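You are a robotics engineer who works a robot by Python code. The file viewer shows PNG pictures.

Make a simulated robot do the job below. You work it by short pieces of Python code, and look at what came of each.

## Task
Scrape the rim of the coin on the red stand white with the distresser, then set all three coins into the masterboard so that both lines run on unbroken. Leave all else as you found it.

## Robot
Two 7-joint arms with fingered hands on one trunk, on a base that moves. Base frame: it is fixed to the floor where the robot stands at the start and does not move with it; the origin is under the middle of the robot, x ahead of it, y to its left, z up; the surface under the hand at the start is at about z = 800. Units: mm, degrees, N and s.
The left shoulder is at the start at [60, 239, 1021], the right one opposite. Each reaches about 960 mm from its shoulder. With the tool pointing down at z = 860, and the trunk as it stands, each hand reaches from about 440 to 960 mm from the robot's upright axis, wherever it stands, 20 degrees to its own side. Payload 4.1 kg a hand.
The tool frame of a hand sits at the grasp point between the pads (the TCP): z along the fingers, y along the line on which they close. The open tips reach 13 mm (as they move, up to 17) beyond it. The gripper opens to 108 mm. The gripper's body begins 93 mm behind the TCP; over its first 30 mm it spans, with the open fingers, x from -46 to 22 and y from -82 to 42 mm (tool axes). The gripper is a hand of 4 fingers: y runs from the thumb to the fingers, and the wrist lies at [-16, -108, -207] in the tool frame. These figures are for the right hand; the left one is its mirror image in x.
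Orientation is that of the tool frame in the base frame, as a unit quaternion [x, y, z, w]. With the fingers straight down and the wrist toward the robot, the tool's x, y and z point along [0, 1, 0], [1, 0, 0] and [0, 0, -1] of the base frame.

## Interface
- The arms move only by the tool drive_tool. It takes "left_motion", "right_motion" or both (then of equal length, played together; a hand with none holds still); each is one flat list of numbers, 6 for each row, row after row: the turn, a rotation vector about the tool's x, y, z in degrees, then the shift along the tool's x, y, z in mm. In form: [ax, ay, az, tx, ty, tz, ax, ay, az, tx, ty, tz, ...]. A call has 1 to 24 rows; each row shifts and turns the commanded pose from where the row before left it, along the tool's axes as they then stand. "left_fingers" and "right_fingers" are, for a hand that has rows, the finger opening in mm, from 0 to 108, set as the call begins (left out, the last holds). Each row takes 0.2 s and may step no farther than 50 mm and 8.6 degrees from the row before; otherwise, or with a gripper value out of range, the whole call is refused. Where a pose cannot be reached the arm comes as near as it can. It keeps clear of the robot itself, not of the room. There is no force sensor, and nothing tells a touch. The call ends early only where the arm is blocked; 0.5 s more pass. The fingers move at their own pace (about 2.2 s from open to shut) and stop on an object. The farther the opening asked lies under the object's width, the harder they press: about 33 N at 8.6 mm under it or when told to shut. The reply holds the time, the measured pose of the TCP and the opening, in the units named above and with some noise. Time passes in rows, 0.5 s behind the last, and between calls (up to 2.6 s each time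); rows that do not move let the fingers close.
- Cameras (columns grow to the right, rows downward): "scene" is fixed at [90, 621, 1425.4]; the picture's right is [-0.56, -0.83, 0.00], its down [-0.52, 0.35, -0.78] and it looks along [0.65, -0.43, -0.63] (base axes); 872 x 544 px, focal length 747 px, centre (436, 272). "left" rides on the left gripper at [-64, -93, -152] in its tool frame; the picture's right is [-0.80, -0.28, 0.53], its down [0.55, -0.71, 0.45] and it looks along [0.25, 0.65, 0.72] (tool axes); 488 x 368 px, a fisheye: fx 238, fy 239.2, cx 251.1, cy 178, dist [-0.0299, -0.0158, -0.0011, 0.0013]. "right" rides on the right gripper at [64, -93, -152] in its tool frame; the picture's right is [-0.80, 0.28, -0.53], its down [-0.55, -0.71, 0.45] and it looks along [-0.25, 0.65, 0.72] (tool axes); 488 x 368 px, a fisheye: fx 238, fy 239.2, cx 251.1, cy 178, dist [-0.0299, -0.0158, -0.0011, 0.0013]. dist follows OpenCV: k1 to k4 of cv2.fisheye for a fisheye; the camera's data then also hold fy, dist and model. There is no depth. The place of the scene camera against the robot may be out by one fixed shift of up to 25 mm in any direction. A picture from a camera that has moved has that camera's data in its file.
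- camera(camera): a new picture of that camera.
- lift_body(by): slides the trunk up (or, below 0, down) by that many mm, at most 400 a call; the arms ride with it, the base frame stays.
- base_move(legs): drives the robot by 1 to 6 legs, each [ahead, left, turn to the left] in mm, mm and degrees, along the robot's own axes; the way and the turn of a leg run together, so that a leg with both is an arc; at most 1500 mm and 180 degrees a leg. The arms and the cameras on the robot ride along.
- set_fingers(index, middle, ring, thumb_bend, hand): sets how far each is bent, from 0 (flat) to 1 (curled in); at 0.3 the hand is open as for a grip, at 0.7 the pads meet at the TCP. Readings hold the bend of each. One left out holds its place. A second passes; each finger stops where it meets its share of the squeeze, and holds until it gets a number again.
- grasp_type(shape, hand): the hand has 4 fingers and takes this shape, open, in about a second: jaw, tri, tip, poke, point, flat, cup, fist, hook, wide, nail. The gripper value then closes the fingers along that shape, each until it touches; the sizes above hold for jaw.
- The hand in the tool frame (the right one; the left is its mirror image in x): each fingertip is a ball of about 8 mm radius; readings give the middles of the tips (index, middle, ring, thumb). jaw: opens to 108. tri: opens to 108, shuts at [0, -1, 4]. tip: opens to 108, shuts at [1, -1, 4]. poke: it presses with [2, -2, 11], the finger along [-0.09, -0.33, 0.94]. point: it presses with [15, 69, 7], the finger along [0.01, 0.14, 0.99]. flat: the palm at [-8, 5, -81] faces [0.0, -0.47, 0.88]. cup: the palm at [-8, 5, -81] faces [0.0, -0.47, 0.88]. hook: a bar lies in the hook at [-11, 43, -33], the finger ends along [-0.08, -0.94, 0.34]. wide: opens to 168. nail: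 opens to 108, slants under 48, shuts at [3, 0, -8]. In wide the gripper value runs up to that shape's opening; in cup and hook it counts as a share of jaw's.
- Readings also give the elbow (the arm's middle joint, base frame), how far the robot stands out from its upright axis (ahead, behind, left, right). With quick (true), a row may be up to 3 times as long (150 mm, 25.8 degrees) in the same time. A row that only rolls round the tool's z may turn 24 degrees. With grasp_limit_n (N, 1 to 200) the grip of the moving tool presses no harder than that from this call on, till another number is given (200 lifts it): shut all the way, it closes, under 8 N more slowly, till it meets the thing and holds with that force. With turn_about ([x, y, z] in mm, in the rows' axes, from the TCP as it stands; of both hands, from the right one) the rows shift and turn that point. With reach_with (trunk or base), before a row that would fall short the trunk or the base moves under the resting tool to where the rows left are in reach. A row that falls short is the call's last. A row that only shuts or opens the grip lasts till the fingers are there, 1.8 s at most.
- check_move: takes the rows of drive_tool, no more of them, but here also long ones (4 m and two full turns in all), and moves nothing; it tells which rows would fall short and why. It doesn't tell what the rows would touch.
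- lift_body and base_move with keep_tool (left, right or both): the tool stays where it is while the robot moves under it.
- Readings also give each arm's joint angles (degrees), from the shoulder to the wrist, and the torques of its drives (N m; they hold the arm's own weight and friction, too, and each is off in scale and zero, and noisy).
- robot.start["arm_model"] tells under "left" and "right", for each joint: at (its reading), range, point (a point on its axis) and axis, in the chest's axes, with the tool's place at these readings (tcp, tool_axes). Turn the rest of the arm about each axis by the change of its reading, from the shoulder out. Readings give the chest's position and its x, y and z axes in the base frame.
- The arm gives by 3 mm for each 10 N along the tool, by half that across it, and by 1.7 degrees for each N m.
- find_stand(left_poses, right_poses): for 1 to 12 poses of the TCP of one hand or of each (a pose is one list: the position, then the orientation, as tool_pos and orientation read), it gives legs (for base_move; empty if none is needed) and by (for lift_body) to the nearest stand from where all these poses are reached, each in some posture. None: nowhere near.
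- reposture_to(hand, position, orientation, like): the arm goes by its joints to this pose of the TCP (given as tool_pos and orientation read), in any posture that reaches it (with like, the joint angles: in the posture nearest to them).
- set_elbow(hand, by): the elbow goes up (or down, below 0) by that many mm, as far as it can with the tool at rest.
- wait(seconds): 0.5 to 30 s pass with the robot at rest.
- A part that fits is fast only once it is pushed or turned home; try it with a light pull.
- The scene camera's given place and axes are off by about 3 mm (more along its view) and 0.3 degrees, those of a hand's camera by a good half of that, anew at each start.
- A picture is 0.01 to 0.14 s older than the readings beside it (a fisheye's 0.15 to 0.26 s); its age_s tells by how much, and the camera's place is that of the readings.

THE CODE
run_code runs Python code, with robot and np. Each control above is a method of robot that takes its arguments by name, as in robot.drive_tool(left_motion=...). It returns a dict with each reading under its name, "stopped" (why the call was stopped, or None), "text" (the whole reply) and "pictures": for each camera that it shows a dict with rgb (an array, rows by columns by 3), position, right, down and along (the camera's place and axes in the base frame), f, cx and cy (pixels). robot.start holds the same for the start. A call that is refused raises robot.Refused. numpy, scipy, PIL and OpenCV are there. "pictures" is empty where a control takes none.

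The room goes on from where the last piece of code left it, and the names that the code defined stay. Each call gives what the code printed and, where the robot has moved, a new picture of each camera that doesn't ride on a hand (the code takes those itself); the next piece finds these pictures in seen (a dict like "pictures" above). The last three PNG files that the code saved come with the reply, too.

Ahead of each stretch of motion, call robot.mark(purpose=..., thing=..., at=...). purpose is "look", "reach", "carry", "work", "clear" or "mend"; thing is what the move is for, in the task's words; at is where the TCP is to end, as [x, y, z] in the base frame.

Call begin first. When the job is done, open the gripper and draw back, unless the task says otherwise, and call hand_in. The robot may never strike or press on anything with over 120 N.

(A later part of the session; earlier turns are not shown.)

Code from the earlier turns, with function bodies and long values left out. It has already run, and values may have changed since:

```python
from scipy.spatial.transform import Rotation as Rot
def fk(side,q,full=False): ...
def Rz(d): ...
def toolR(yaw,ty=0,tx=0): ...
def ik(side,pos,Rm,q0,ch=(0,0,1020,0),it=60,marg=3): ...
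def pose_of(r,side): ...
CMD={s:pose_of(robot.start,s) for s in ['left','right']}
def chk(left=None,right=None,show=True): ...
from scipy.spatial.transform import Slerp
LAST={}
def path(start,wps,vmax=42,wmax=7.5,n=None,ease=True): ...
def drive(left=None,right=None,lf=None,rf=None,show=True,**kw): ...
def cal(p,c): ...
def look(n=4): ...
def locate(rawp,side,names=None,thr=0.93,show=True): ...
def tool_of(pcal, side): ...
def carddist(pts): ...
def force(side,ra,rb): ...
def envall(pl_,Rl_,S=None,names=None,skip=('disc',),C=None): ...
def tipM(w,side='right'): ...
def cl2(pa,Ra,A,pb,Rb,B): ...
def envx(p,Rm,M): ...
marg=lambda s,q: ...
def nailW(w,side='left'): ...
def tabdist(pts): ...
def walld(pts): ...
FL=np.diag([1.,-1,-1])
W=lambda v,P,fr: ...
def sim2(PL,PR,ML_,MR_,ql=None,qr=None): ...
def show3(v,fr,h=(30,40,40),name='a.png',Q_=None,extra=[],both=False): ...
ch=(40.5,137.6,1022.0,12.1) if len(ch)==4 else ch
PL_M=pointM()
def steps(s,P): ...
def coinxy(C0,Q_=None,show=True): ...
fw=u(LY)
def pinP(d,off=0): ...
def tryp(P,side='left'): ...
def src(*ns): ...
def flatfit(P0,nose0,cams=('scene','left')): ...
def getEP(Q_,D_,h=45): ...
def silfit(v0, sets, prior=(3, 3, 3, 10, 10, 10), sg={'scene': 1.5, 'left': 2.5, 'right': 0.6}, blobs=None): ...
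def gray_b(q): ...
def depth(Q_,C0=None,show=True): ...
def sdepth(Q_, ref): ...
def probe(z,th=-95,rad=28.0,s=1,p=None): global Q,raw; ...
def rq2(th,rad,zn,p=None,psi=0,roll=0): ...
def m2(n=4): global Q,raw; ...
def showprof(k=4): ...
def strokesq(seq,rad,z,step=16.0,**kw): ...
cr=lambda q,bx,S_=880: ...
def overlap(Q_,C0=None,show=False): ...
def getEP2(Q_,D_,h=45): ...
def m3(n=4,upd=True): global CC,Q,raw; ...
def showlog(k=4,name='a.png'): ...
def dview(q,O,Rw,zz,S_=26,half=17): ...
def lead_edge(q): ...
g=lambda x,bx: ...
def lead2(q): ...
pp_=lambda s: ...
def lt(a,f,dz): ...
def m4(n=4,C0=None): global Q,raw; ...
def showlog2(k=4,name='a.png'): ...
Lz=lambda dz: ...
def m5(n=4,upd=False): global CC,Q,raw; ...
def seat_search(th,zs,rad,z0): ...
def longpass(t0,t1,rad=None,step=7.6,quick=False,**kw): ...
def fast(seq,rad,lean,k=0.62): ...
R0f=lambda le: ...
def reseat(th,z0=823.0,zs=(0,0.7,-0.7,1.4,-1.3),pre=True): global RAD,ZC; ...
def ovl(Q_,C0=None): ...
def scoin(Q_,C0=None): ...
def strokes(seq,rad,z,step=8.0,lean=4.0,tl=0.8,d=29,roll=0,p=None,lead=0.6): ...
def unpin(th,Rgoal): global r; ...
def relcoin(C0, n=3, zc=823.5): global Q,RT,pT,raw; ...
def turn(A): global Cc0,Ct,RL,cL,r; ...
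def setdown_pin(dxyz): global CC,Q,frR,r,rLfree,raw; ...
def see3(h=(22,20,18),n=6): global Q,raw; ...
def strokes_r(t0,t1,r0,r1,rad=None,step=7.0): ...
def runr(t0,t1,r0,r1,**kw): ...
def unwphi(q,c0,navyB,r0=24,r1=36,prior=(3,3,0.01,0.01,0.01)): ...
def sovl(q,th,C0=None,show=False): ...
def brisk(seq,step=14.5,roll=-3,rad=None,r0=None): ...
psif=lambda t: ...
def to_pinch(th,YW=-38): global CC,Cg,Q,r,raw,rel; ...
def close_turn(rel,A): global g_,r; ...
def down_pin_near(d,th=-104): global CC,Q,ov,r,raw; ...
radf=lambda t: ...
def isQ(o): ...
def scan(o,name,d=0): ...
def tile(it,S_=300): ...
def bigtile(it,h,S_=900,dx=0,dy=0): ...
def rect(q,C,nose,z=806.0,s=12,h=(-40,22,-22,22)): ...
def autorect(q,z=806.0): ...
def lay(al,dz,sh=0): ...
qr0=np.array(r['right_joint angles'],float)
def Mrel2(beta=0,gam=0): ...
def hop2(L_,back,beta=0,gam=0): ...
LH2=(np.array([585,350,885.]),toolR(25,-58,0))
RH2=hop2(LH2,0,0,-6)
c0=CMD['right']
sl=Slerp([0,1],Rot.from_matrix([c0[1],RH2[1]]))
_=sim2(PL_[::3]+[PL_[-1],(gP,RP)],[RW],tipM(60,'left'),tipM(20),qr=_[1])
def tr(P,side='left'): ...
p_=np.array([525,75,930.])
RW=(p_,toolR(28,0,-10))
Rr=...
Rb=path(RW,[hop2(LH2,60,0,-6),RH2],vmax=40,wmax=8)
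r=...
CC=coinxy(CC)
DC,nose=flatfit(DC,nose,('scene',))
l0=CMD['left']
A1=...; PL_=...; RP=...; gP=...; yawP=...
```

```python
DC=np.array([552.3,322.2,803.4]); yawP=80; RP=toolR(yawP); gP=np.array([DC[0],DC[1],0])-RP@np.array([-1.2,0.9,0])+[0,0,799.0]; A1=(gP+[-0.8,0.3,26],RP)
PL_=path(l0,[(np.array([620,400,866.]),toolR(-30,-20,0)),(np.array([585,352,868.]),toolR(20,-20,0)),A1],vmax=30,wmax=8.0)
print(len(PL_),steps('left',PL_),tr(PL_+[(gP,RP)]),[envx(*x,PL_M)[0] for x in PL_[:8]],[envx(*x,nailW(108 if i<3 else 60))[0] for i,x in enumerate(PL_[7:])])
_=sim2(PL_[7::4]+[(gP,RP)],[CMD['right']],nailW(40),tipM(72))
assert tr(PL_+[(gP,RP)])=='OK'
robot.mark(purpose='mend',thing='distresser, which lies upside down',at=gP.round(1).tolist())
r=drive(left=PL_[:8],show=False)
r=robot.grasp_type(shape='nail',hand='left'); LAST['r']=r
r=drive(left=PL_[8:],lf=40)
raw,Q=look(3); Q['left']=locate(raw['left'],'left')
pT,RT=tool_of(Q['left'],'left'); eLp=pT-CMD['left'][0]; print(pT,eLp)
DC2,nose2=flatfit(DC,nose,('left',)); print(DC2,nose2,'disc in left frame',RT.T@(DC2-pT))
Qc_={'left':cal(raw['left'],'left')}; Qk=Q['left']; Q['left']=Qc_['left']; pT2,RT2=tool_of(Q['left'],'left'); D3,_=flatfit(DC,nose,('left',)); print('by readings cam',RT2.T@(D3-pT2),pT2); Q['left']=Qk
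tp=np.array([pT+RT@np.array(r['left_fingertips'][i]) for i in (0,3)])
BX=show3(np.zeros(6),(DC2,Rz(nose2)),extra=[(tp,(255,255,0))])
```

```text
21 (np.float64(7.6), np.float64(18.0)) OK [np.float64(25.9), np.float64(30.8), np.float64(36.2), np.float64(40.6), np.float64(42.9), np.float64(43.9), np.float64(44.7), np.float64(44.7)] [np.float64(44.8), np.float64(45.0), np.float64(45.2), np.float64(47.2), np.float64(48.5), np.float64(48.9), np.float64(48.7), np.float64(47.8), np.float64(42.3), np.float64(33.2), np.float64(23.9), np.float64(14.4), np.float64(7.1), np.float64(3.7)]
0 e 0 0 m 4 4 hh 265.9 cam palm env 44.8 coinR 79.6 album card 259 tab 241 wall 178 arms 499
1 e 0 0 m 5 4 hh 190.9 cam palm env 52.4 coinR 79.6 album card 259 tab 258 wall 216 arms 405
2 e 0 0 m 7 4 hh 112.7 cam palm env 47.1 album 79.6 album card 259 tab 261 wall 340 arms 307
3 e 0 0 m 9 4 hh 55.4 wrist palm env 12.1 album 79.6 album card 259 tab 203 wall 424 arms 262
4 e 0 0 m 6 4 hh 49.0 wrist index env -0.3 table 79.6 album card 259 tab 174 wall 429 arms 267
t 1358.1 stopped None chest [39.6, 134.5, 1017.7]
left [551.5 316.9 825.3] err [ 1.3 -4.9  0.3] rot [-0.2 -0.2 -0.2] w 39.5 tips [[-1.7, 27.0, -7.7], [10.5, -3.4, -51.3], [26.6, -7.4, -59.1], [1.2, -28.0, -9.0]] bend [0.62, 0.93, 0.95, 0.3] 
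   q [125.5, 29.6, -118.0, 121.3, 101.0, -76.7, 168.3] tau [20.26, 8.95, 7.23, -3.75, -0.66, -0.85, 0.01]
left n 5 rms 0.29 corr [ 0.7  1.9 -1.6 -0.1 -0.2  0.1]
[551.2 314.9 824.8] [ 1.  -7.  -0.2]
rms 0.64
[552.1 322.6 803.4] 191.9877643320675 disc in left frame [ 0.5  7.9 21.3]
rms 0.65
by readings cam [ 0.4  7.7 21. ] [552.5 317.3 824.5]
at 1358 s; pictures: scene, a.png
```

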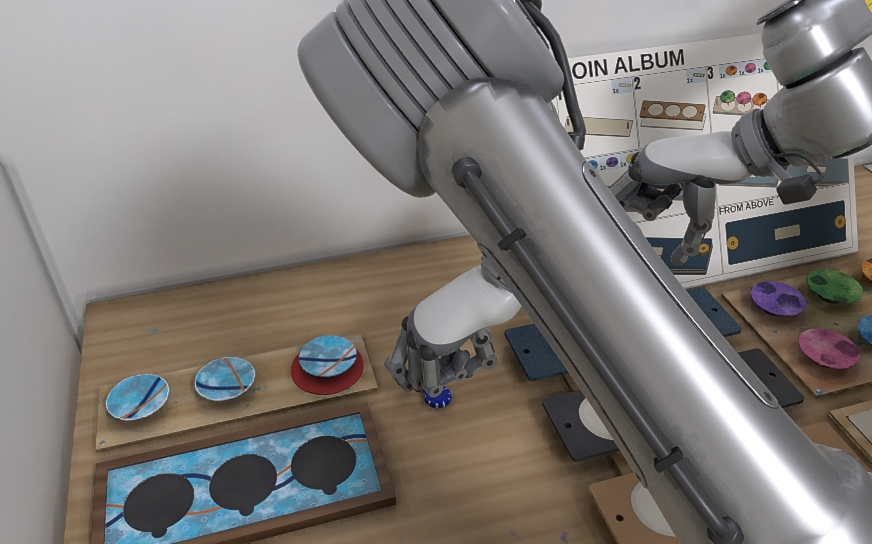

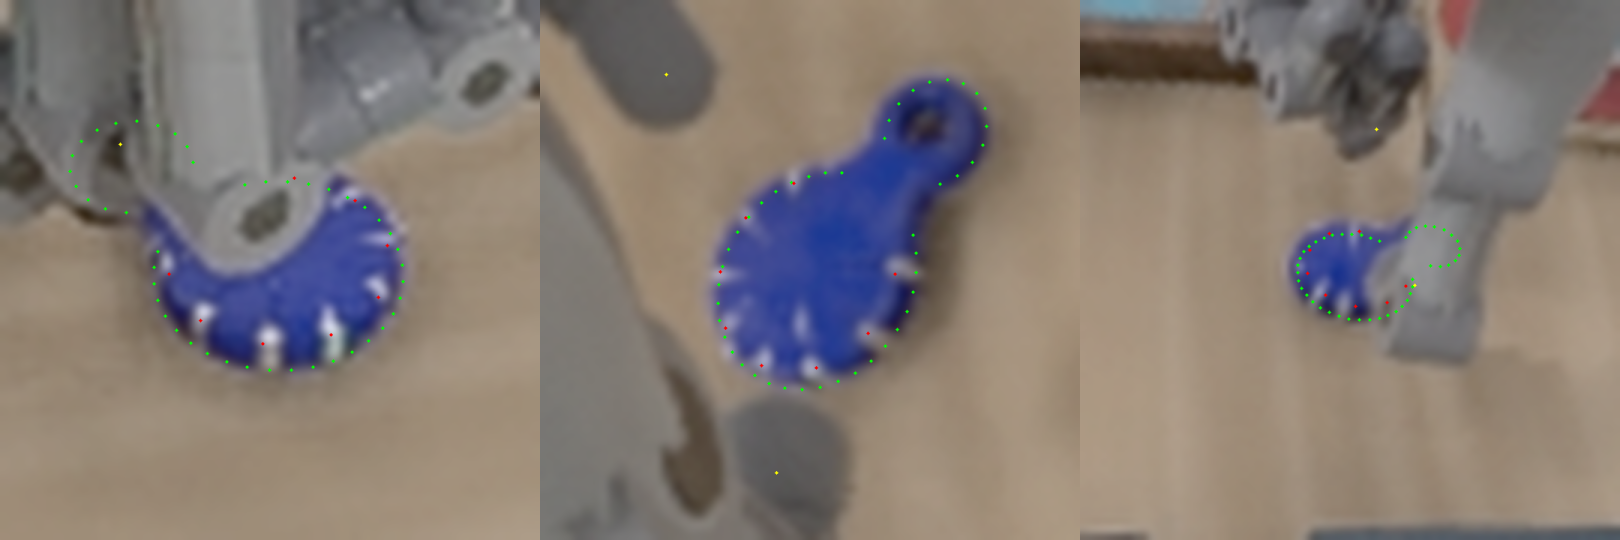

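```python
r0=LAST['r']; g=CMD['left'][0]+1.7*RP[:,0]+7.4*RP[:,1]; g[2]=799.0
P=[(g+[0,0,20]-3*RP[:,1],RP),(g+[0,0,12],RP),(g+[0,0,5],RP),(g+[0,0,1.5],RP),(g,RP)]; print(tr(P))
r=drive(left=P); print(force('left',r0,r))
raw,Q=look(4); pT,RT=tool_of(Q['left'],'left'); D3,n3=flatfit(DC,nose,('left',)); print('by readings cam',RT.T@(D3-pT),pT,n3,'world',RT.T@(DC-pT))
tp=np.array([pT+RT@np.array(r['left_fingertips'][i]) for i in (0,3)])
BX=show3(np.zeros(6),(D3,Rz(n3)),extra=[(tp,(255,255,0))])
```

```text
OK
t 1359.4 stopped None chest [39.2, 134.4, 1017.8]
left [552.8 324.7 800.5] err [ 3.  -4.7  1.5] rot [-0.1 -0.5 -0.2] w 40.1 tips [[-0.9, 26.6, -8.0], [10.5, -3.4, -51.3], [26.6, -7.4, -59.1], [1.2, -28.0, -9.0]] bend [0.62, 0.93, 0.95, 0.3] 
   q [123.1, 28.9, -119.8, 121.7, 97.8, -75.4, 170.4] tau [19.12, 7.32, 6.69, -2.4, -0.39, -0.31, 0.03]
[-0.4 -0.9 -3.4]
rms 0.2
by readings cam [-0.6 -0.7 -1.6] [551.8 324.9 801.8] 191.49114603735325 world [-1.  -2.5 -1.6]
at 1359 s; pictures: scene, a.png
```

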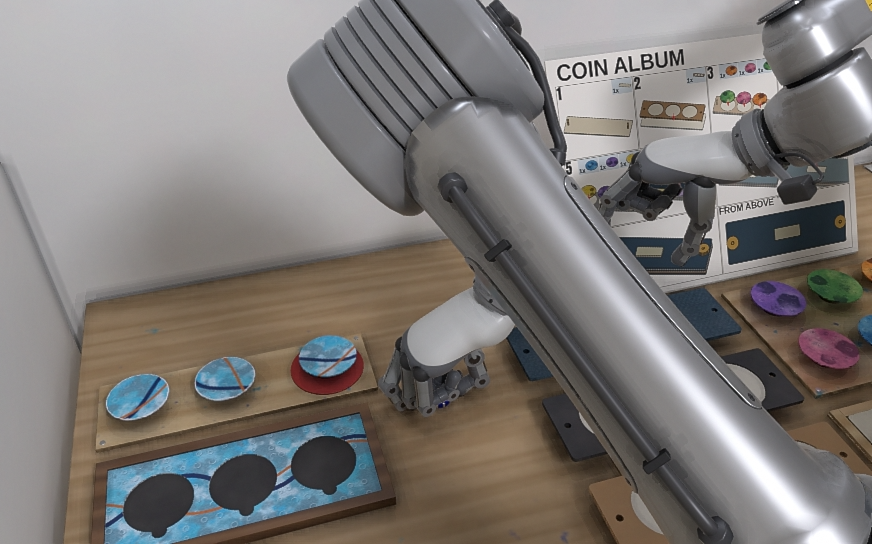

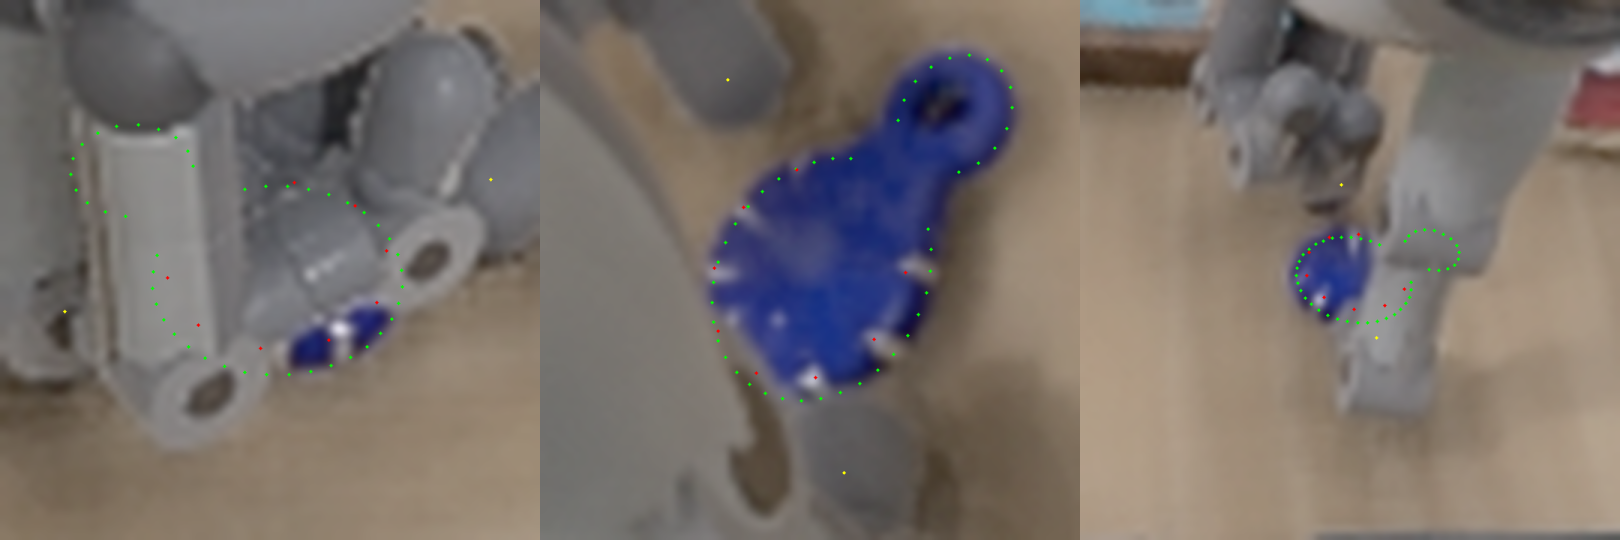

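```python
g=g+0.6*RP[:,0]-0.4*RP[:,1]+[0,0,-0.6]
r=drive(left=[(g,RP)]*6,lf=0,grasp_limit_n=5)
if 22<r['left_gripper_width']<31:
    r=drive(left=[(g+[0,0,dz],RP) for dz in (4,11,19,27)])
raw,Q=look(5); pT,RT=tool_of(Q['left'],'left'); fr=(pT,RT@FL)
vL=np.array([-1.2,-0.5,7.5,0.5,0.5,22.]); Dw=W(vL,np.zeros((1,3)),fr)[0]
vL=silfit(vL,[(fr,dict(Q),getEP({'left':Q['left']},Dw))],prior=(2,2,2,6,6,10),sg={'scene':1.5,'left':0.5,'right':2}); BX=show3(vL,fr,both=True)
```

```text
t 1361.2 stopped None chest [39.3, 134.4, 1017.7]
left [551.  325.3 799.6] err [ 1.9 -3.8  1.2] rot [-0.1 -0.5 -0.2] w 28.9 tips [[-1.9, 21.8, -8.9], [9.5, -4.1, -60.8], [26.9, -6.4, -67.4], [0.4, -19.7, -9.2]] bend [0.68, 0.98, 1.0, 0.3] 
   q [123.0, 28.9, -119.8, 121.8, 97.6, -75.4, 170.5] tau [19.27, 7.13, 7.5, -2.24, -0.49, -0.19, 0.11]
t 1362.4 stopped None chest [39.4, 134.2, 1017.4]
left [550.5 323.9 825.5] err [ 1.4 -5.2  0.1] rot [-0.3 -0.3 -0.2] w 28.5 tips [[-1.5, 22.4, -8.8], [10.9, -2.6, -62.0], [26.8, -5.7, -69.0], [0.4, -19.7, -9.2]] bend [0.68, 0.99, 1.0, 0.3] 
   q [125.9, 30.4, -118.8, 122.0, 100.6, -76.0, 168.1] tau [20.58, 8.49, 7.11, -3.66, -0.61, -0.9, 0.09]
[-2.8 -0.4  5.3  4.7 -3.4 23.6  0.1 -0. ] sd [0.5 0.6 1.  1.7 2.2 1.8] rms 0.66 [((0, 'left'), 65)]
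at 1362 s; pictures: scene, a.png
```

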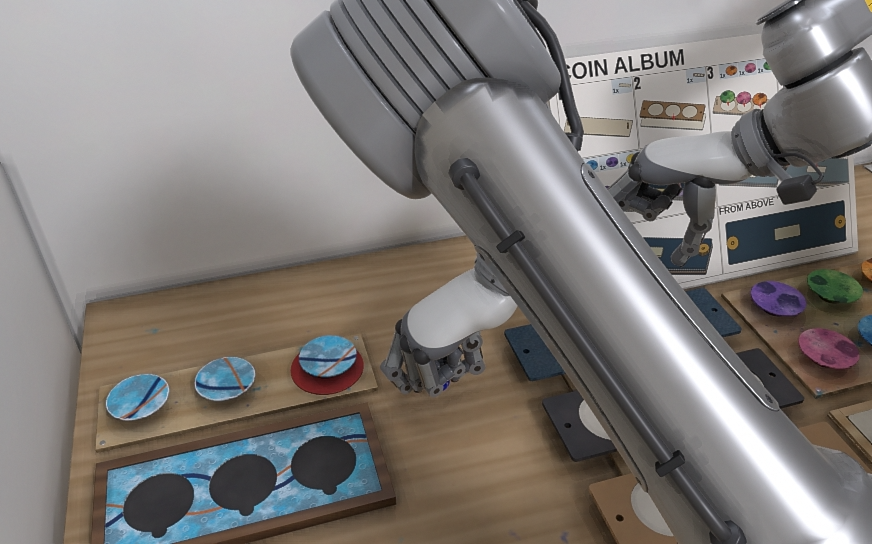

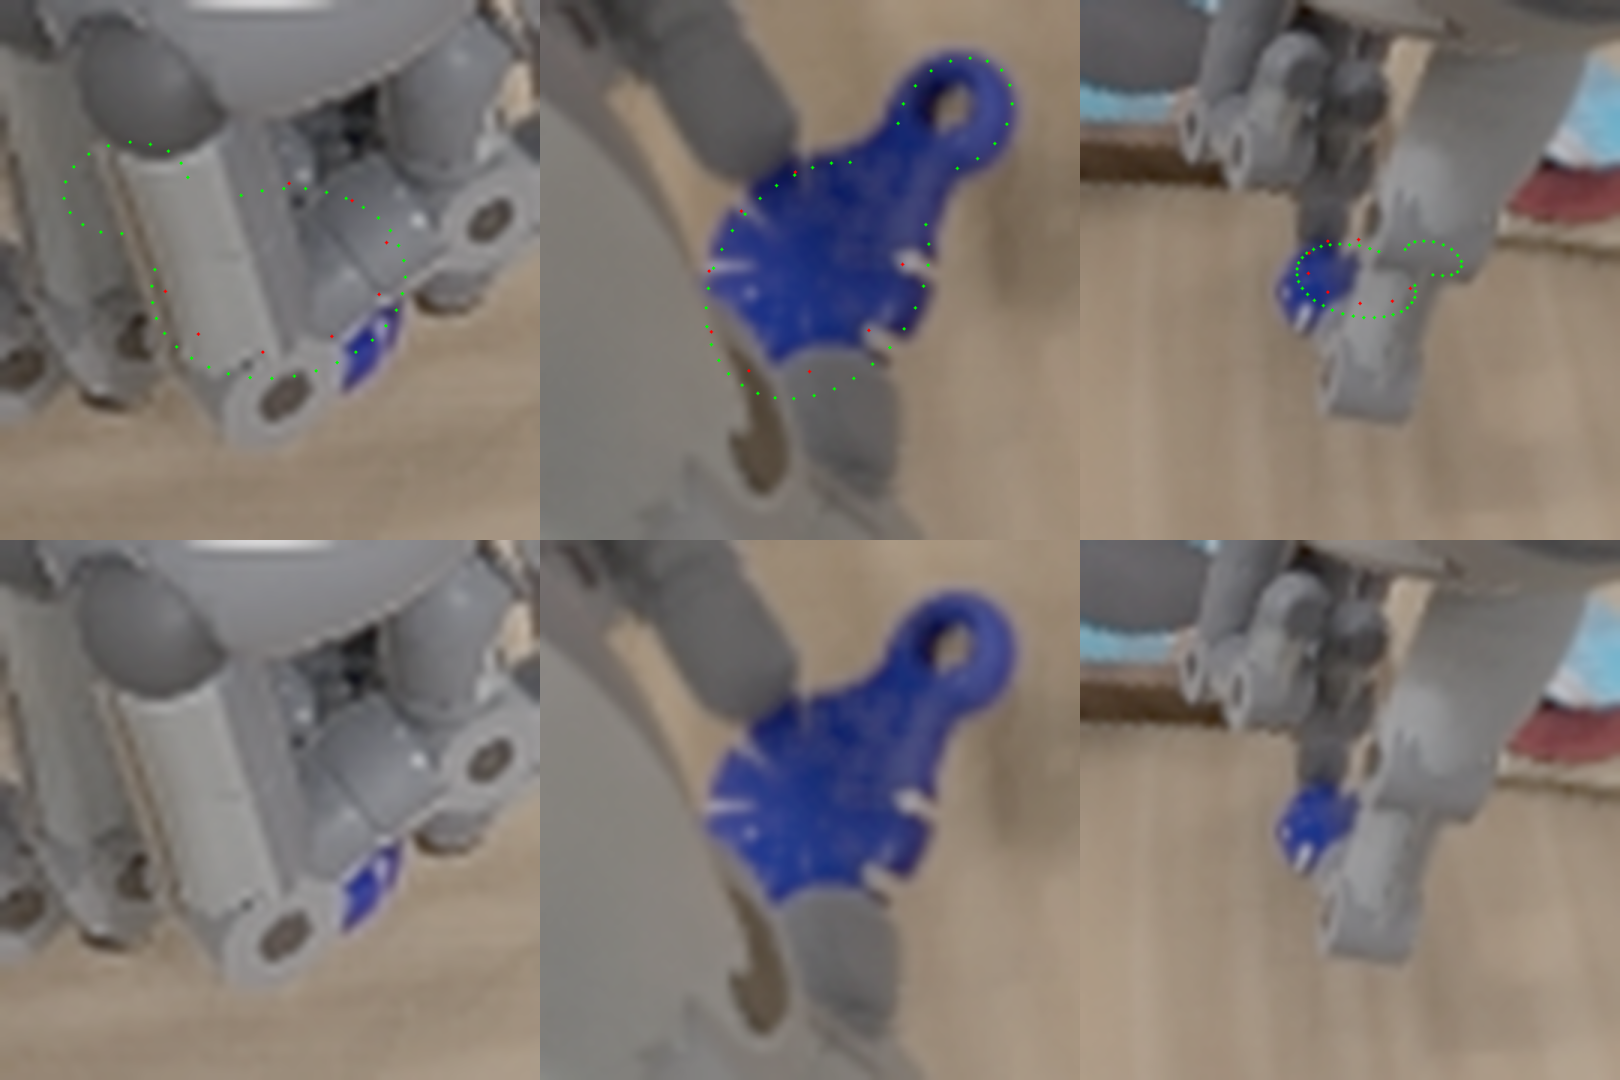

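```python
DL=np.array([-2.4,0.4,-6.0]); DR=np.array([1.5,0.0,5.0]); BET=-20
cands=[]
for p_ in ([570,345,865.],[585,350,872.]):
  for yaw,ty,tx in ((20,-55,0),(10,-55,10),(10,-50,-10),(0,-55,0),(30,-55,0),(15,-65,0),(15,-45,0)):
    L_=(np.array(p_),toolR(yaw,ty,tx)); PLh=path(CMD['left'],[L_],n=14); R_=hop2(L_,0,BET,-4)
    PRh=[CMD['right']]*4+path(CMD['right'],[hop2(L_,50,BET,-4)],n=10)
    st_=(steps('left',PLh)[0],steps('right',PRh))
    c=chk(PLh+[L_]*2,PRh+[hop2(L_,25,BET,-4),R_],show=False)['text'].split('\n')[0][:90]
    qr,er,pr_=ik('right',*R_,np.array([119,28,-129,74,-138,-60,-114.]),ch); ql,el,pl_=ik('left',*L_,np.array(LAST['r']['left_joint angles'],float),ch)
    print(p_,(yaw,ty,tx),st_,c,'| card',carddist(pr_),tabdist(pr_),'wall',walld(pl_),tabdist(pl_),envx(*L_,nailW(28))[:2],envx(*R_,tipM(18))[:2],cl2(*L_,nailW(28),*R_,tipM(17))[0])
```

```text
[570, 345, 865.0] (20, -55, 0) (np.float64(6.5), (np.float64(11.5), np.float64(31.9))) every row is in reach | card 66 120 wall 99 171 (np.float64(40.7), 'frame') (np.float64(13.1), 'back') 3.0
[570, 345, 865.0] (10, -55, 10) (np.float64(7.5), (np.float64(9.5), np.float64(30.9))) every row is in reach | card 43 112 wall 101 165 (np.float64(35.7), 'coinR') (np.float64(44.6), 'album') 3.0
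[570, 345, 865.0] (10, -50, -10) (np.float64(6.6), (np.float64(11.6), np.float64(31.0))) every row is in reach | card 50 113 wall 103 172 (np.float64(47.0), 'frame') (np.float64(21.0), 'back') 3.0
[570, 345, 865.0] (0, -55, 0) (np.float64(7.7), (np.float64(9.3), np.float64(30.6))) every row is in reach | card 50 120 wall 97 171 (np.float64(37.6), 'coinR') (np.float64(49.1), 'album') 3.0
[570, 345, 865.0] (30, -55, 0) (np.float64(6.0), (np.float64(12.6), np.float64(32.6))) every row is in reach | card 82 138 wall 100 171 (np.float64(40.7), 'frame') (np.float64(-3.0), 'back') 3.0
[570, 345, 865.0] (15, -65, 0) (np.float64(7.3), (np.float64(10.5), np.float64(32.4))) every row is in reach | card 93 154 wall 96 139 (np.float64(32.3), 'frame') (np.float64(33.1), 'back') 3.0
[570, 345, 865.0] (15, -45, 0) (np.float64(6.4), (np.float64(11.5), np.float64(30.8))) every row is in reach | card 31 83 wall 117 200 (np.float64(49.4), 'frame') (np.float64(15.6), 'album') 3.0
[585, 350, 872.0] (20, -55, 0) (np.float64(6.5), (np.float64(11.5), np.float64(33.0))) every row is in reach | card 67 127 wall 100 178 (np.float64(45.5), 'coinR') (np.float64(0.3), 'back') 3.0
[585, 350, 872.0] (10, -55, 10) (np.float64(7.5), (np.float64(9.5), np.float64(32.0))) every row is in reach | card 46 119 wall 103 171 (np.float64(35.7), 'coinR') (np.float64(36.4), 'back') 3.0
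[585, 350, 872.0] (10, -50, -10) (np.float64(6.6), (np.float64(11.6), np.float64(32.1))) every row is in reach | card 54 120 wall 104 179 (np.float64(51.0), 'coinR') (np.float64(8.1), 'back') 3.0
[585, 350, 872.0] (0, -55, 0) (np.float64(7.7), (np.float64(9.3), np.float64(31.6))) every row is in reach | card 49 127 wall 99 163 (np.float64(38.6), 'coinR') (np.float64(49.3), 'back') 3.0
[585, 350, 872.0] (30, -55, 0) (np.float64(6.0), (np.float64(12.6), np.float64(33.7))) every row is in reach | card 83 159 wall 101 178 (np.float64(47.7), 'frame') (np.float64(-15.8), 'back') 3.0
[585, 350, 872.0] (15, -65, 0) (np.float64(7.3), (np.float64(10.5), np.float64(33.4))) every row is in reach | card 94 161 wall 96 146 (np.float64(35.4), 'coinR') (np.float64(20.3), 'back') 3.0
[585, 350, 872.0] (15, -45, 0) (np.float64(6.4), (np.float64(11.5), np.float64(31.9))) every row is in reach | card 30 90 wall 116 207 (np.float64(50.9), 'coinR') (np.float64(4.1), 'back') 3.0
at 1362 s; pictures: scene
```

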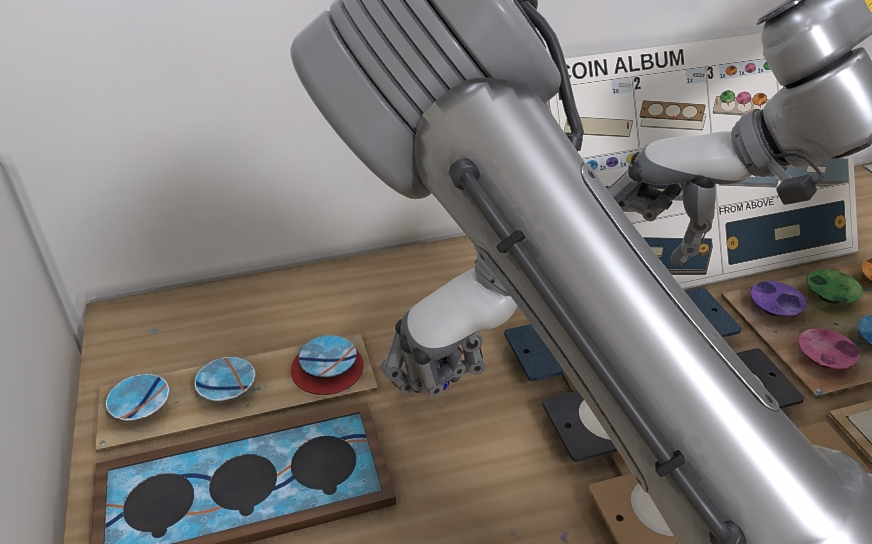

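```python
res_=[]; qrs=np.array([119,28,-129,74,-138,-60,-114.]); qls=np.array(LAST['r']['left_joint angles'],float)
for p_ in ([560,340,868.],):
  for yaw in (0,10,20):
    for ty in (-65,-72,-80):
      for tx in (0,12,22):
        L_=(np.array(p_),toolR(yaw,ty,tx)); R_=hop2(L_,0,BET,-4); Rb_=hop2(L_,50,BET,-4)
        qr,er,pr_=ik('right',*R_,qrs,ch); qr2,er2,pr2=ik('right',*Rb_,qr,ch); ql,el,pl_=ik('left',*L_,qls,ch)
        print((yaw,ty,tx),round(el),round(er),marg('left',ql),marg('right',qr),'card',carddist(pr_),carddist(pr2),'wall',walld(pl_),tabdist(pl_),envx(*L_,nailW(28))[:2],envx(*Rb_,tipM(18))[:2],R_[1][:,2].round(2))
```

```text
(0, -65, 0) 0 0 6 16 card 81 70 wall 97 143 (np.float64(35.7), 'frame') (np.float64(52.5), 'back') [-0.3  0.5 -0.8]
(0, -65, 12) 0 0 29 17 card 77 67 wall 98 133 (np.float64(33.6), 'coinR') (np.float64(73.4), 'back') [-0.3  0.5 -0.8]
(0, -65, 22) 0 0 21 20 card 84 78 wall 124 137 (np.float64(29.7), 'coinR') (np.float64(71.6), 'album') [-0.3  0.6 -0.8]
(0, -72, 0) 0 0 7 12 card 104 96 wall 104 119 (np.float64(29.9), 'frame') (np.float64(58.8), 'back') [-0.3  0.4 -0.9]
(0, -72, 12) 0 0 25 13 card 99 92 wall 97 107 (np.float64(29.7), 'frame') (np.float64(79.4), 'back') [-0.3  0.4 -0.8]
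(0, -72, 22) 0 0 35 15 card 104 100 wall 108 109 (np.float64(26.0), 'coinR') (np.float64(80.1), 'album') [-0.3  0.5 -0.8]
(0, -80, 0) 0 0 8 8 card 130 129 wall 119 92 (np.float64(12.8), 'frame') (np.float64(67.0), 'back') [-0.3  0.2 -0.9]
(0, -80, 12) 0 0 23 8 card 125 123 wall 104 76 (np.float64(9.8), 'frame') (np.float64(87.5), 'back') [-0.3  0.3 -0.9]
(0, -80, 22) 0 0 34 10 card 130 129 wall 102 77 (np.float64(11.1), 'frame') (np.float64(89.5), 'album') [-0.3  0.3 -0.9]
(10, -65, 0) 0 0 3 15 card 87 77 wall 96 143 (np.float64(35.1), 'frame') (np.float64(25.8), 'back') [-0.4  0.4 -0.8]
(10, -65, 12) 0 0 11 15 card 75 64 wall 95 149 (np.float64(33.3), 'frame') (np.float64(42.1), 'back') [-0.4  0.5 -0.8]
(10, -65, 22) 0 0 30 16 card 72 58 wall 101 137 (np.float64(32.2), 'frame') (np.float64(59.9), 'back') [-0.4  0.5 -0.8]
(10, -72, 0) 0 0 4 12 card 111 106 wall 105 121 (np.float64(29.3), 'frame') (np.float64(35.5), 'back') [-0.4  0.3 -0.9]
(10, -72, 12) 0 0 9 12 card 100 91 wall 100 124 (np.float64(28.4), 'frame') (np.float64(51.5), 'back') [-0.4  0.4 -0.8]
(10, -72, 22) 0 0 26 12 card 95 86 wall 97 109 (np.float64(28.0), 'frame') (np.float64(69.1), 'back') [-0.4  0.4 -0.8]
(10, -80, 0) 0 0 4 9 card 140 141 wall 124 96 (np.float64(20.2), 'table') (np.float64(48.2), 'back') [-0.4  0.2 -0.9]
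(10, -80, 12) 0 0 9 8 card 127 125 wall 114 94 (np.float64(13.6), 'frame') (np.float64(63.9), 'back') [-0.4  0.2 -0.9]
(10, -80, 22) 0 0 23 8 card 123 120 wall 103 77 (np.float64(11.1), 'frame') (np.float64(81.3), 'back') [-0.3  0.3 -0.9]
(20, -65, 0) 0 0 3 15 card 99 92 wall 96 141 (np.float64(35.1), 'frame') (np.float64(4.7), 'back') [-0.5  0.3 -0.8]
(20, -65, 12) 0 0 3 14 card 83 74 wall 95 151 (np.float64(32.1), 'frame') (np.float64(16.0), 'back') [-0.5  0.4 -0.8]
(20, -65, 22) 0 0 13 14 card 74 61 wall 95 152 (np.float64(30.0), 'frame') (np.float64(30.0), 'back') [-0.5  0.4 -0.8]
(20, -72, 0) 0 0 3 13 card 123 121 wall 106 118 (np.float64(29.3), 'frame') (np.float64(17.6), 'back') [-0.4  0.2 -0.9]
(20, -72, 12) 0 0 3 11 card 108 102 wall 101 127 (np.float64(27.1), 'frame') (np.float64(28.4), 'back') [-0.4  0.3 -0.8]
(20, -72, 22) 0 0 9 11 card 98 91 wall 98 126 (np.float64(26.2), 'frame') (np.float64(42.1), 'back') [-0.4  0.3 -0.8]
(20, -80, 0) 0 0 4 10 card 153 156 wall 129 91 (np.float64(20.2), 'table') (np.float64(34.5), 'back') [-0.4  0.1 -0.9]
(20, -80, 12) 0 0 4 8 card 137 137 wall 120 100 (np.float64(21.8), 'frame') (np.float64(44.8), 'back') [-0.4  0.2 -0.9]
(20, -80, 22) 0 0 9 8 card 127 124 wall 113 95 (np.float64(14.8), 'frame') (np.float64(58.3), 'back') [-0.4  0.2 -0.9]
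at 1362 s; pictures: none, as the robot has not moved
```

```python
LH2=(np.array([558,338,872.]),toolR(2,-72,14)); n=17
PLh=path(CMD['left'],[(np.array([555,335,858.]),Slerp([0,1],Rot.from_matrix([CMD['left'][1],LH2[1]]))(0.4).as_matrix()),LH2],n=n)
Rb_=hop2(LH2,55,BET,-4); slr=Slerp([0,1],Rot.from_matrix([CMD['right'][1],Rb_[1]]))
PRh=[CMD['right']]*3+path(CMD['right'],[(np.array([550,200,945.]),slr(0.45).as_matrix()),Rb_],n=n-3)
print(steps('left',PLh),steps('right',PRh)); _=sim2(PLh[::2],PRh[::2],nailW(28),tipM(30)); c=chk(PLh,PRh,show=False)['text'].split('\n')[0][:120]; print(c)
```

```text
(np.float64(7.2), np.float64(6.7)) (np.float64(4.9), np.float64(24.7))
0 e 0 0 m 4 4 hh 65.8 wrist palm env 22.2 album 83.2 album card 259 tab 205 wall 325 arms 271
1 e 0 0 m 4 4 hh 112.4 wrist palm env 36.1 album 83.2 album card 259 tab 222 wall 283 arms 294
2 e 0 0 m 5 8 hh 127.4 cam palm env 42.2 frame 88.4 album card 252 tab 263 wall 231 arms 324
3 e 0 0 m 5 15 hh 130.2 cam palm env 45.8 frame 94.9 album card 234 tab 258 wall 181 arms 356
4 e 0 0 m 6 22 hh 119.1 thumb index env 43.3 frame 97.3 album card 209 tab 242 wall 143 arms 393
5 e 0 0 m 11 17 hh 96.3 thumb index env 39.1 frame 95.7 album card 167 tab 217 wall 119 arms 427
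6 e 0 0 m 17 3 hh 74.1 thumb index env 35.4 frame 90.6 album card 69 tab 185 wall 103 arms 453
7 e 0 24 m 22 3 hh 50.5 index index env 34.1 frame 86.3 album card 22 tab 134 wall 96 arms 458
8 e 0 54 m 27 3 hh 40.0 index index env 33.5 frame 76.4 back card 22 tab 112 wall 97 arms 475
every row is in reach
at 1362 s; pictures: scene
```

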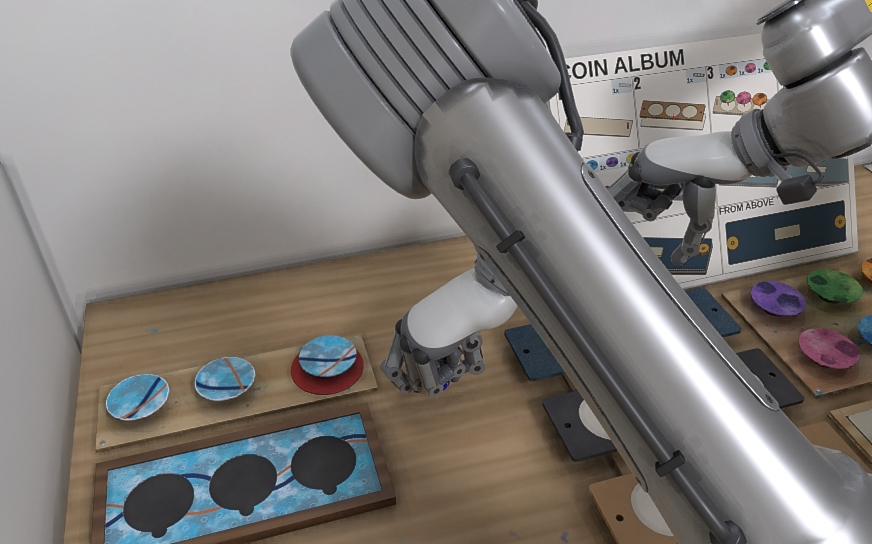

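```python
print(chk(PLh,PRh,show=False)['text'][:600]); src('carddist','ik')
print([ (j['range']) for j in robot.start['arm_model']['right']['joints']] if 'joints' in robot.start['arm_model']['right'] else robot.start['arm_model']['right'].keys())
q=np.array(LAST['r']['right_joint angles'],float); print(LAST['r']['right_elbow'])
for x in PRh[2:]:
    q,e,pt=ik('right',*x,q,ch); print(round(e),q.round(),pt[3].round(),pt[5].round(),carddist(pt))
print('from the good end, backwards')
q=qrs.copy()
for x in PRh[::-1][:15]:
    q,e,pt=ik('right',*x,q,ch); print(round(e),q.round(),pt[3].round(),pt[5].round(),carddist(pt))
```

```text
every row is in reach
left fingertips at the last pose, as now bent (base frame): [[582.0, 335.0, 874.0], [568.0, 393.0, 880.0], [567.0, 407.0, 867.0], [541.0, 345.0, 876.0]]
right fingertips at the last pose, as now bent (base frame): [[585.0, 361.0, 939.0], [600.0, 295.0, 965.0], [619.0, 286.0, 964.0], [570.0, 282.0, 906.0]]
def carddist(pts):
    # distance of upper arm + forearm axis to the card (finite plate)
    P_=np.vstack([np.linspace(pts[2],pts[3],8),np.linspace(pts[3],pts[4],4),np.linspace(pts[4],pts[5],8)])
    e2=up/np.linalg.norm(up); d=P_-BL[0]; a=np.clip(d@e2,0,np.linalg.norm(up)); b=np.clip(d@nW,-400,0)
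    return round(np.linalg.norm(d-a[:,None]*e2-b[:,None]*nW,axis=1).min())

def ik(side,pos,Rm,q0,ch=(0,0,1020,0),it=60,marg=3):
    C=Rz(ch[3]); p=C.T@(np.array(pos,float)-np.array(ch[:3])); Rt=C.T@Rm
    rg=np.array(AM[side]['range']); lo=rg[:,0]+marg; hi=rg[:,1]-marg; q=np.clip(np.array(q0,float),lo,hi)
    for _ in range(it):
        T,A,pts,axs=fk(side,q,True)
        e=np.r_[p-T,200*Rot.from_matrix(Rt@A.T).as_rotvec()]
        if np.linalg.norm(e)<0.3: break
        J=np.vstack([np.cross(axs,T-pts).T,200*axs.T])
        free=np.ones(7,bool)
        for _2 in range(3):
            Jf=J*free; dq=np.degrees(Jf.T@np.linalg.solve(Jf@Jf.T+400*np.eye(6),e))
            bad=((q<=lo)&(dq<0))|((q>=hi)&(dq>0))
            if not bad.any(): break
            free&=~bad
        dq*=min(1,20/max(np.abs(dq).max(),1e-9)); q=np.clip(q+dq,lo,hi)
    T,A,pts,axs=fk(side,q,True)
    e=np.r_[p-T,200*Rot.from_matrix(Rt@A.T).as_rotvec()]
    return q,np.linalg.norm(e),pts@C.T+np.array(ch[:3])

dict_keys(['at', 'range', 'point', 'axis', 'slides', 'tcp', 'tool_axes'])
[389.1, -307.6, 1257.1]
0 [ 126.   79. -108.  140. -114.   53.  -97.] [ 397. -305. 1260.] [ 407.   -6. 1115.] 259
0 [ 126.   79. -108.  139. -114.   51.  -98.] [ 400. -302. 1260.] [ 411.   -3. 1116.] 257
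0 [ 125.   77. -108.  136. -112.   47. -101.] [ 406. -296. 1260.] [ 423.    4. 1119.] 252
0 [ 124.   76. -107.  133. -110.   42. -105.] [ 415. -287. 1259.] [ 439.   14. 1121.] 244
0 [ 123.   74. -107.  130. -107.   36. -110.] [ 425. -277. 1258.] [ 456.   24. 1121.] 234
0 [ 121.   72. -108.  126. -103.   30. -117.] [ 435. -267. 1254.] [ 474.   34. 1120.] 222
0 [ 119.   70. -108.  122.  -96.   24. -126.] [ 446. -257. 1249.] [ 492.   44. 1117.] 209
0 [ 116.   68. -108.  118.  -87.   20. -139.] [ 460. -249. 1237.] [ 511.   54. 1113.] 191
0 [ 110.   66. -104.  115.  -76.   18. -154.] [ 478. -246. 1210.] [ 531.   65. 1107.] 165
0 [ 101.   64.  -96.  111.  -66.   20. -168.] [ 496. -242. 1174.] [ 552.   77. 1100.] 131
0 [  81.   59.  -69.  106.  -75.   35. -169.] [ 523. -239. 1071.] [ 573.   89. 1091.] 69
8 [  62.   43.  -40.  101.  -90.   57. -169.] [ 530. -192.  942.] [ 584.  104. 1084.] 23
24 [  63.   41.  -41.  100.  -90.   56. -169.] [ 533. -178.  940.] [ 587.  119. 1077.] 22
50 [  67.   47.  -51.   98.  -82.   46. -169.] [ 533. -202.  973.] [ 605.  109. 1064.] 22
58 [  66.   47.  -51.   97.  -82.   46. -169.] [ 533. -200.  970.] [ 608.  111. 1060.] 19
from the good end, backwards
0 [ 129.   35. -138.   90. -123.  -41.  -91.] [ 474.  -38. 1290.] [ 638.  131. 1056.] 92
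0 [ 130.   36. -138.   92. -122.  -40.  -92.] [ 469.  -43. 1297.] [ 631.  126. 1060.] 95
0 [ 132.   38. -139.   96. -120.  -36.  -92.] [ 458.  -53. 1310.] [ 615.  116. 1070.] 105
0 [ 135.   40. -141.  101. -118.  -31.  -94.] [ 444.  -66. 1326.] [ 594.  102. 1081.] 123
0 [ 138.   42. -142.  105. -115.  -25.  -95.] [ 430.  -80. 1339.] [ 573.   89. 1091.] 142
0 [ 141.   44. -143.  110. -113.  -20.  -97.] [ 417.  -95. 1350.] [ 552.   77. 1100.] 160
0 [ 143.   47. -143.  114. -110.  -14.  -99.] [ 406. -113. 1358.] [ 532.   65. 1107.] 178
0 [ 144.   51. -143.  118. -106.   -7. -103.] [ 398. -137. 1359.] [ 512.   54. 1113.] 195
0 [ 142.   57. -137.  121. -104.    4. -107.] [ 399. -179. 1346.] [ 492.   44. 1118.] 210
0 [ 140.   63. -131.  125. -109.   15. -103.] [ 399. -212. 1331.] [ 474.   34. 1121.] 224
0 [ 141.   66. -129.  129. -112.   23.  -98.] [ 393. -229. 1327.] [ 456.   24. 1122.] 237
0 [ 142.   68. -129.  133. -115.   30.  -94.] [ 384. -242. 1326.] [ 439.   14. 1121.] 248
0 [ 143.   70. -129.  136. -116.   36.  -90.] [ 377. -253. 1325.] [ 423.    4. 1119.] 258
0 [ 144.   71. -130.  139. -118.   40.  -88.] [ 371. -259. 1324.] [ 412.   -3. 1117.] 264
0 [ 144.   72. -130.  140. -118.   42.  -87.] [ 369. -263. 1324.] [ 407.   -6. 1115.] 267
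at 1362 s; pictures: scene
```

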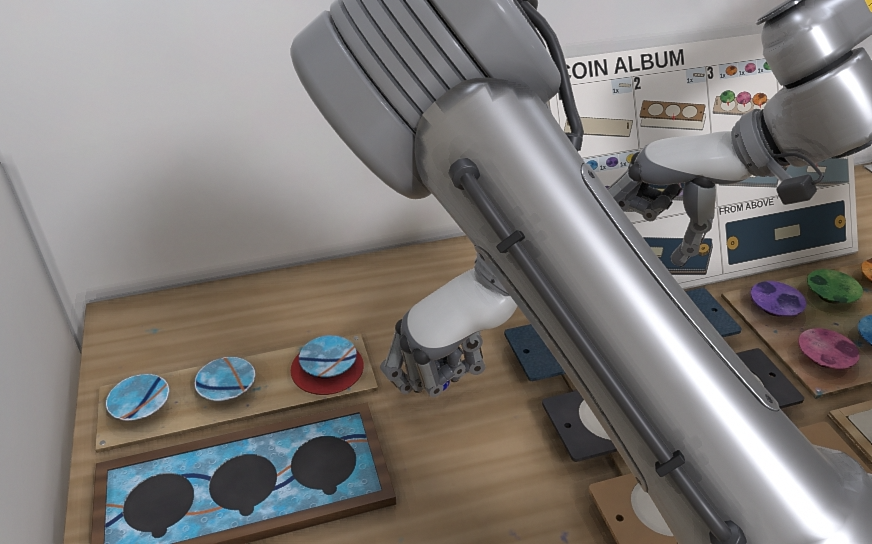

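```python
def fkw(side,q):
    T,A=fk(side,q)[:2]; C=Rz(ch[3]); return (C@T+np.array(ch[:3]),C@A)
qa,_,_=ik('right',*CMD['right'],np.array(LAST['r']['right_joint angles'],float),ch); qb,_,_=ik('right',*Rb_,qrs,ch)
ss=np.cumsum([0.35,0.75]+[1]*10+[0.75,0.35]); ss/=ss[-1]
PRh=[CMD['right']]*3+[fkw('right',qa+(qb-qa)*s_) for s_ in ss[:-1]]+[Rb_]
q=qa.copy(); out=[]
for x in PRh[3:]:
    q,e,pt=ik('right',*x,q,ch); out.append((round(e),carddist(pt),int(q[4]),int(q[5]),envx(*x,tipM(40))[0]))
print(out,steps('right',PRh)); c=chk(PLh,PRh,show=False)['text'].split('\n')[0][:120]; print(c,[cl2(*a,nailW(28),*b,tipM(40))[0] for a,b in zip(PLh,PRh)])
if 'every' in c and min(o[1] for o in out)>=80 and steps('right',PRh)[0]<8.6:
    robot.mark(purpose='mend',thing='distresser, passed to the right hand to turn it over',at=LH2[0].tolist())
    r=drive(PLh[:12],PRh[:12],rf=17); a=np.array(r['right_joint angles'],float); print(carddist(ik('right',*pose_of(r,'right'),a,ch)[2]))
    for x in PRh[12:]+[hop2(LH2,0,BET,-4)]:
        a,e,pt=ik('right',*x,a,ch); print(round(e),a.round(),carddist(pt))
```

```text
[(0, 255, -114, 51, np.float64(82.0)), (0, 244, -114, 46, np.float64(81.2)), (0, 230, -114, 40, np.float64(80.2)), (0, 215, -113, 34, np.float64(79.1)), (0, 199, -111, 28, np.float64(78.1)), (0, 182, -108, 21, np.float64(77.1)), (0, 165, -99, 12, np.float64(76.1)), (0, 148, -79, 9, np.float64(75.1)), (0, 106, -69, 14, np.float64(74.3)), (0, 57, -74, 28, np.float64(75.2)), (9, 17, -89, 51, np.float64(77.6)), (24, 19, -89, 51, np.float64(80.5)), (52, 5, -95, 60, np.float64(80.4)), (59, 5, -95, 61, np.float64(76.4))] (np.float64(5.4), np.float64(31.5))
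every row is in reach [np.float64(65.8), np.float64(85.1), np.float64(112.4), np.float64(124.4), np.float64(124.1), np.float64(124.0), np.float64(127.1), np.float64(115.5), np.float64(103.2), np.float64(91.1), np.float64(81.1), np.float64(67.3), np.float64(56.4), np.float64(48.0), np.float64(42.3), np.float64(40.6), np.float64(40.6)]
at 1362 s; pictures: scene
```

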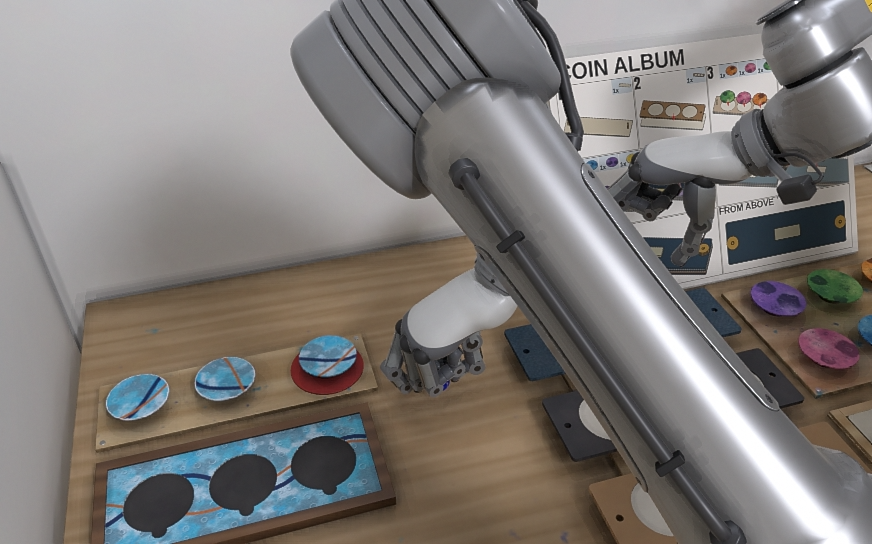

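```python
robot.mark(purpose='mend',thing='distresser, passed to the right hand to turn it over',at=LH2[0].tolist())
PR0=[CMD['right']]*(len(PLh)-4)+PRh[3:7]
r=drive(PLh,PR0,rf=17)
a=np.array(r['right_joint angles'],float); print(carddist(ik('right',*pose_of(r,'right'),a,ch)[2]))
raw,Q=look(4); pT,RT=tool_of(Q['left'],'left'); fr=(pT,RT@FL); BX=show3(vL,fr)
for s_ in np.linspace(0,1,6):
    qq=a+(qb-a)*s_; x=fkw('right',qq); print(x[0].round(),carddist(ik('right',*x,qq,ch)[2]),cl2(*LH2,nailW(28),*x,tipM(17))[0])
```

```text
t 1367.1 stopped None chest [41.4, 136.9, 1017.4]
left [559.6 332.4 872.4] err [ 1.6 -5.6  0.4] rot [-0.3 -0.6 -0.1] w 28.0 tips [[-1.5, 22.4, -8.8], [10.9, -2.6, -62.0], [27.0, -5.2, -70.3], [0.4, -19.7, -9.2]] bend [0.69, 0.99, 1.0, 0.3] 
   q [67.1, 73.0, -90.2, 114.9, 18.1, 19.6, 136.7] tau [18.67, 8.91, 11.39, 0.79, 0.05, 0.54, 0.01]
right [553.3 169.4 928.5] err [-3.8  2.1  0.6] rot [-0.  -0.3  0.2] w 17.9 tips [[1.1, 16.3, 3.6], [-9.4, -4.0, -50.4], [-26.7, -8.3, -59.1], [0.1, -17.0, 3.4]] bend [0.64, 0.93, 0.95, 0.63] 
   q [120.3, 71.1, -105.9, 128.1, -112.9, 34.9, -101.5] tau [21.64, 0.51, 6.21, -3.27, 0.07, -0.47, 0.02]
218
[551. 169. 938.] 224 158.4
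[566. 220. 935.] 193 109.1
[577. 261. 932.] 161 73.4
[584. 291. 929.] 130 51.5
[585. 310. 926.] 105 40.8
[581. 317. 926.] 92 38.8
at 1367 s; pictures: scene, a.png
```

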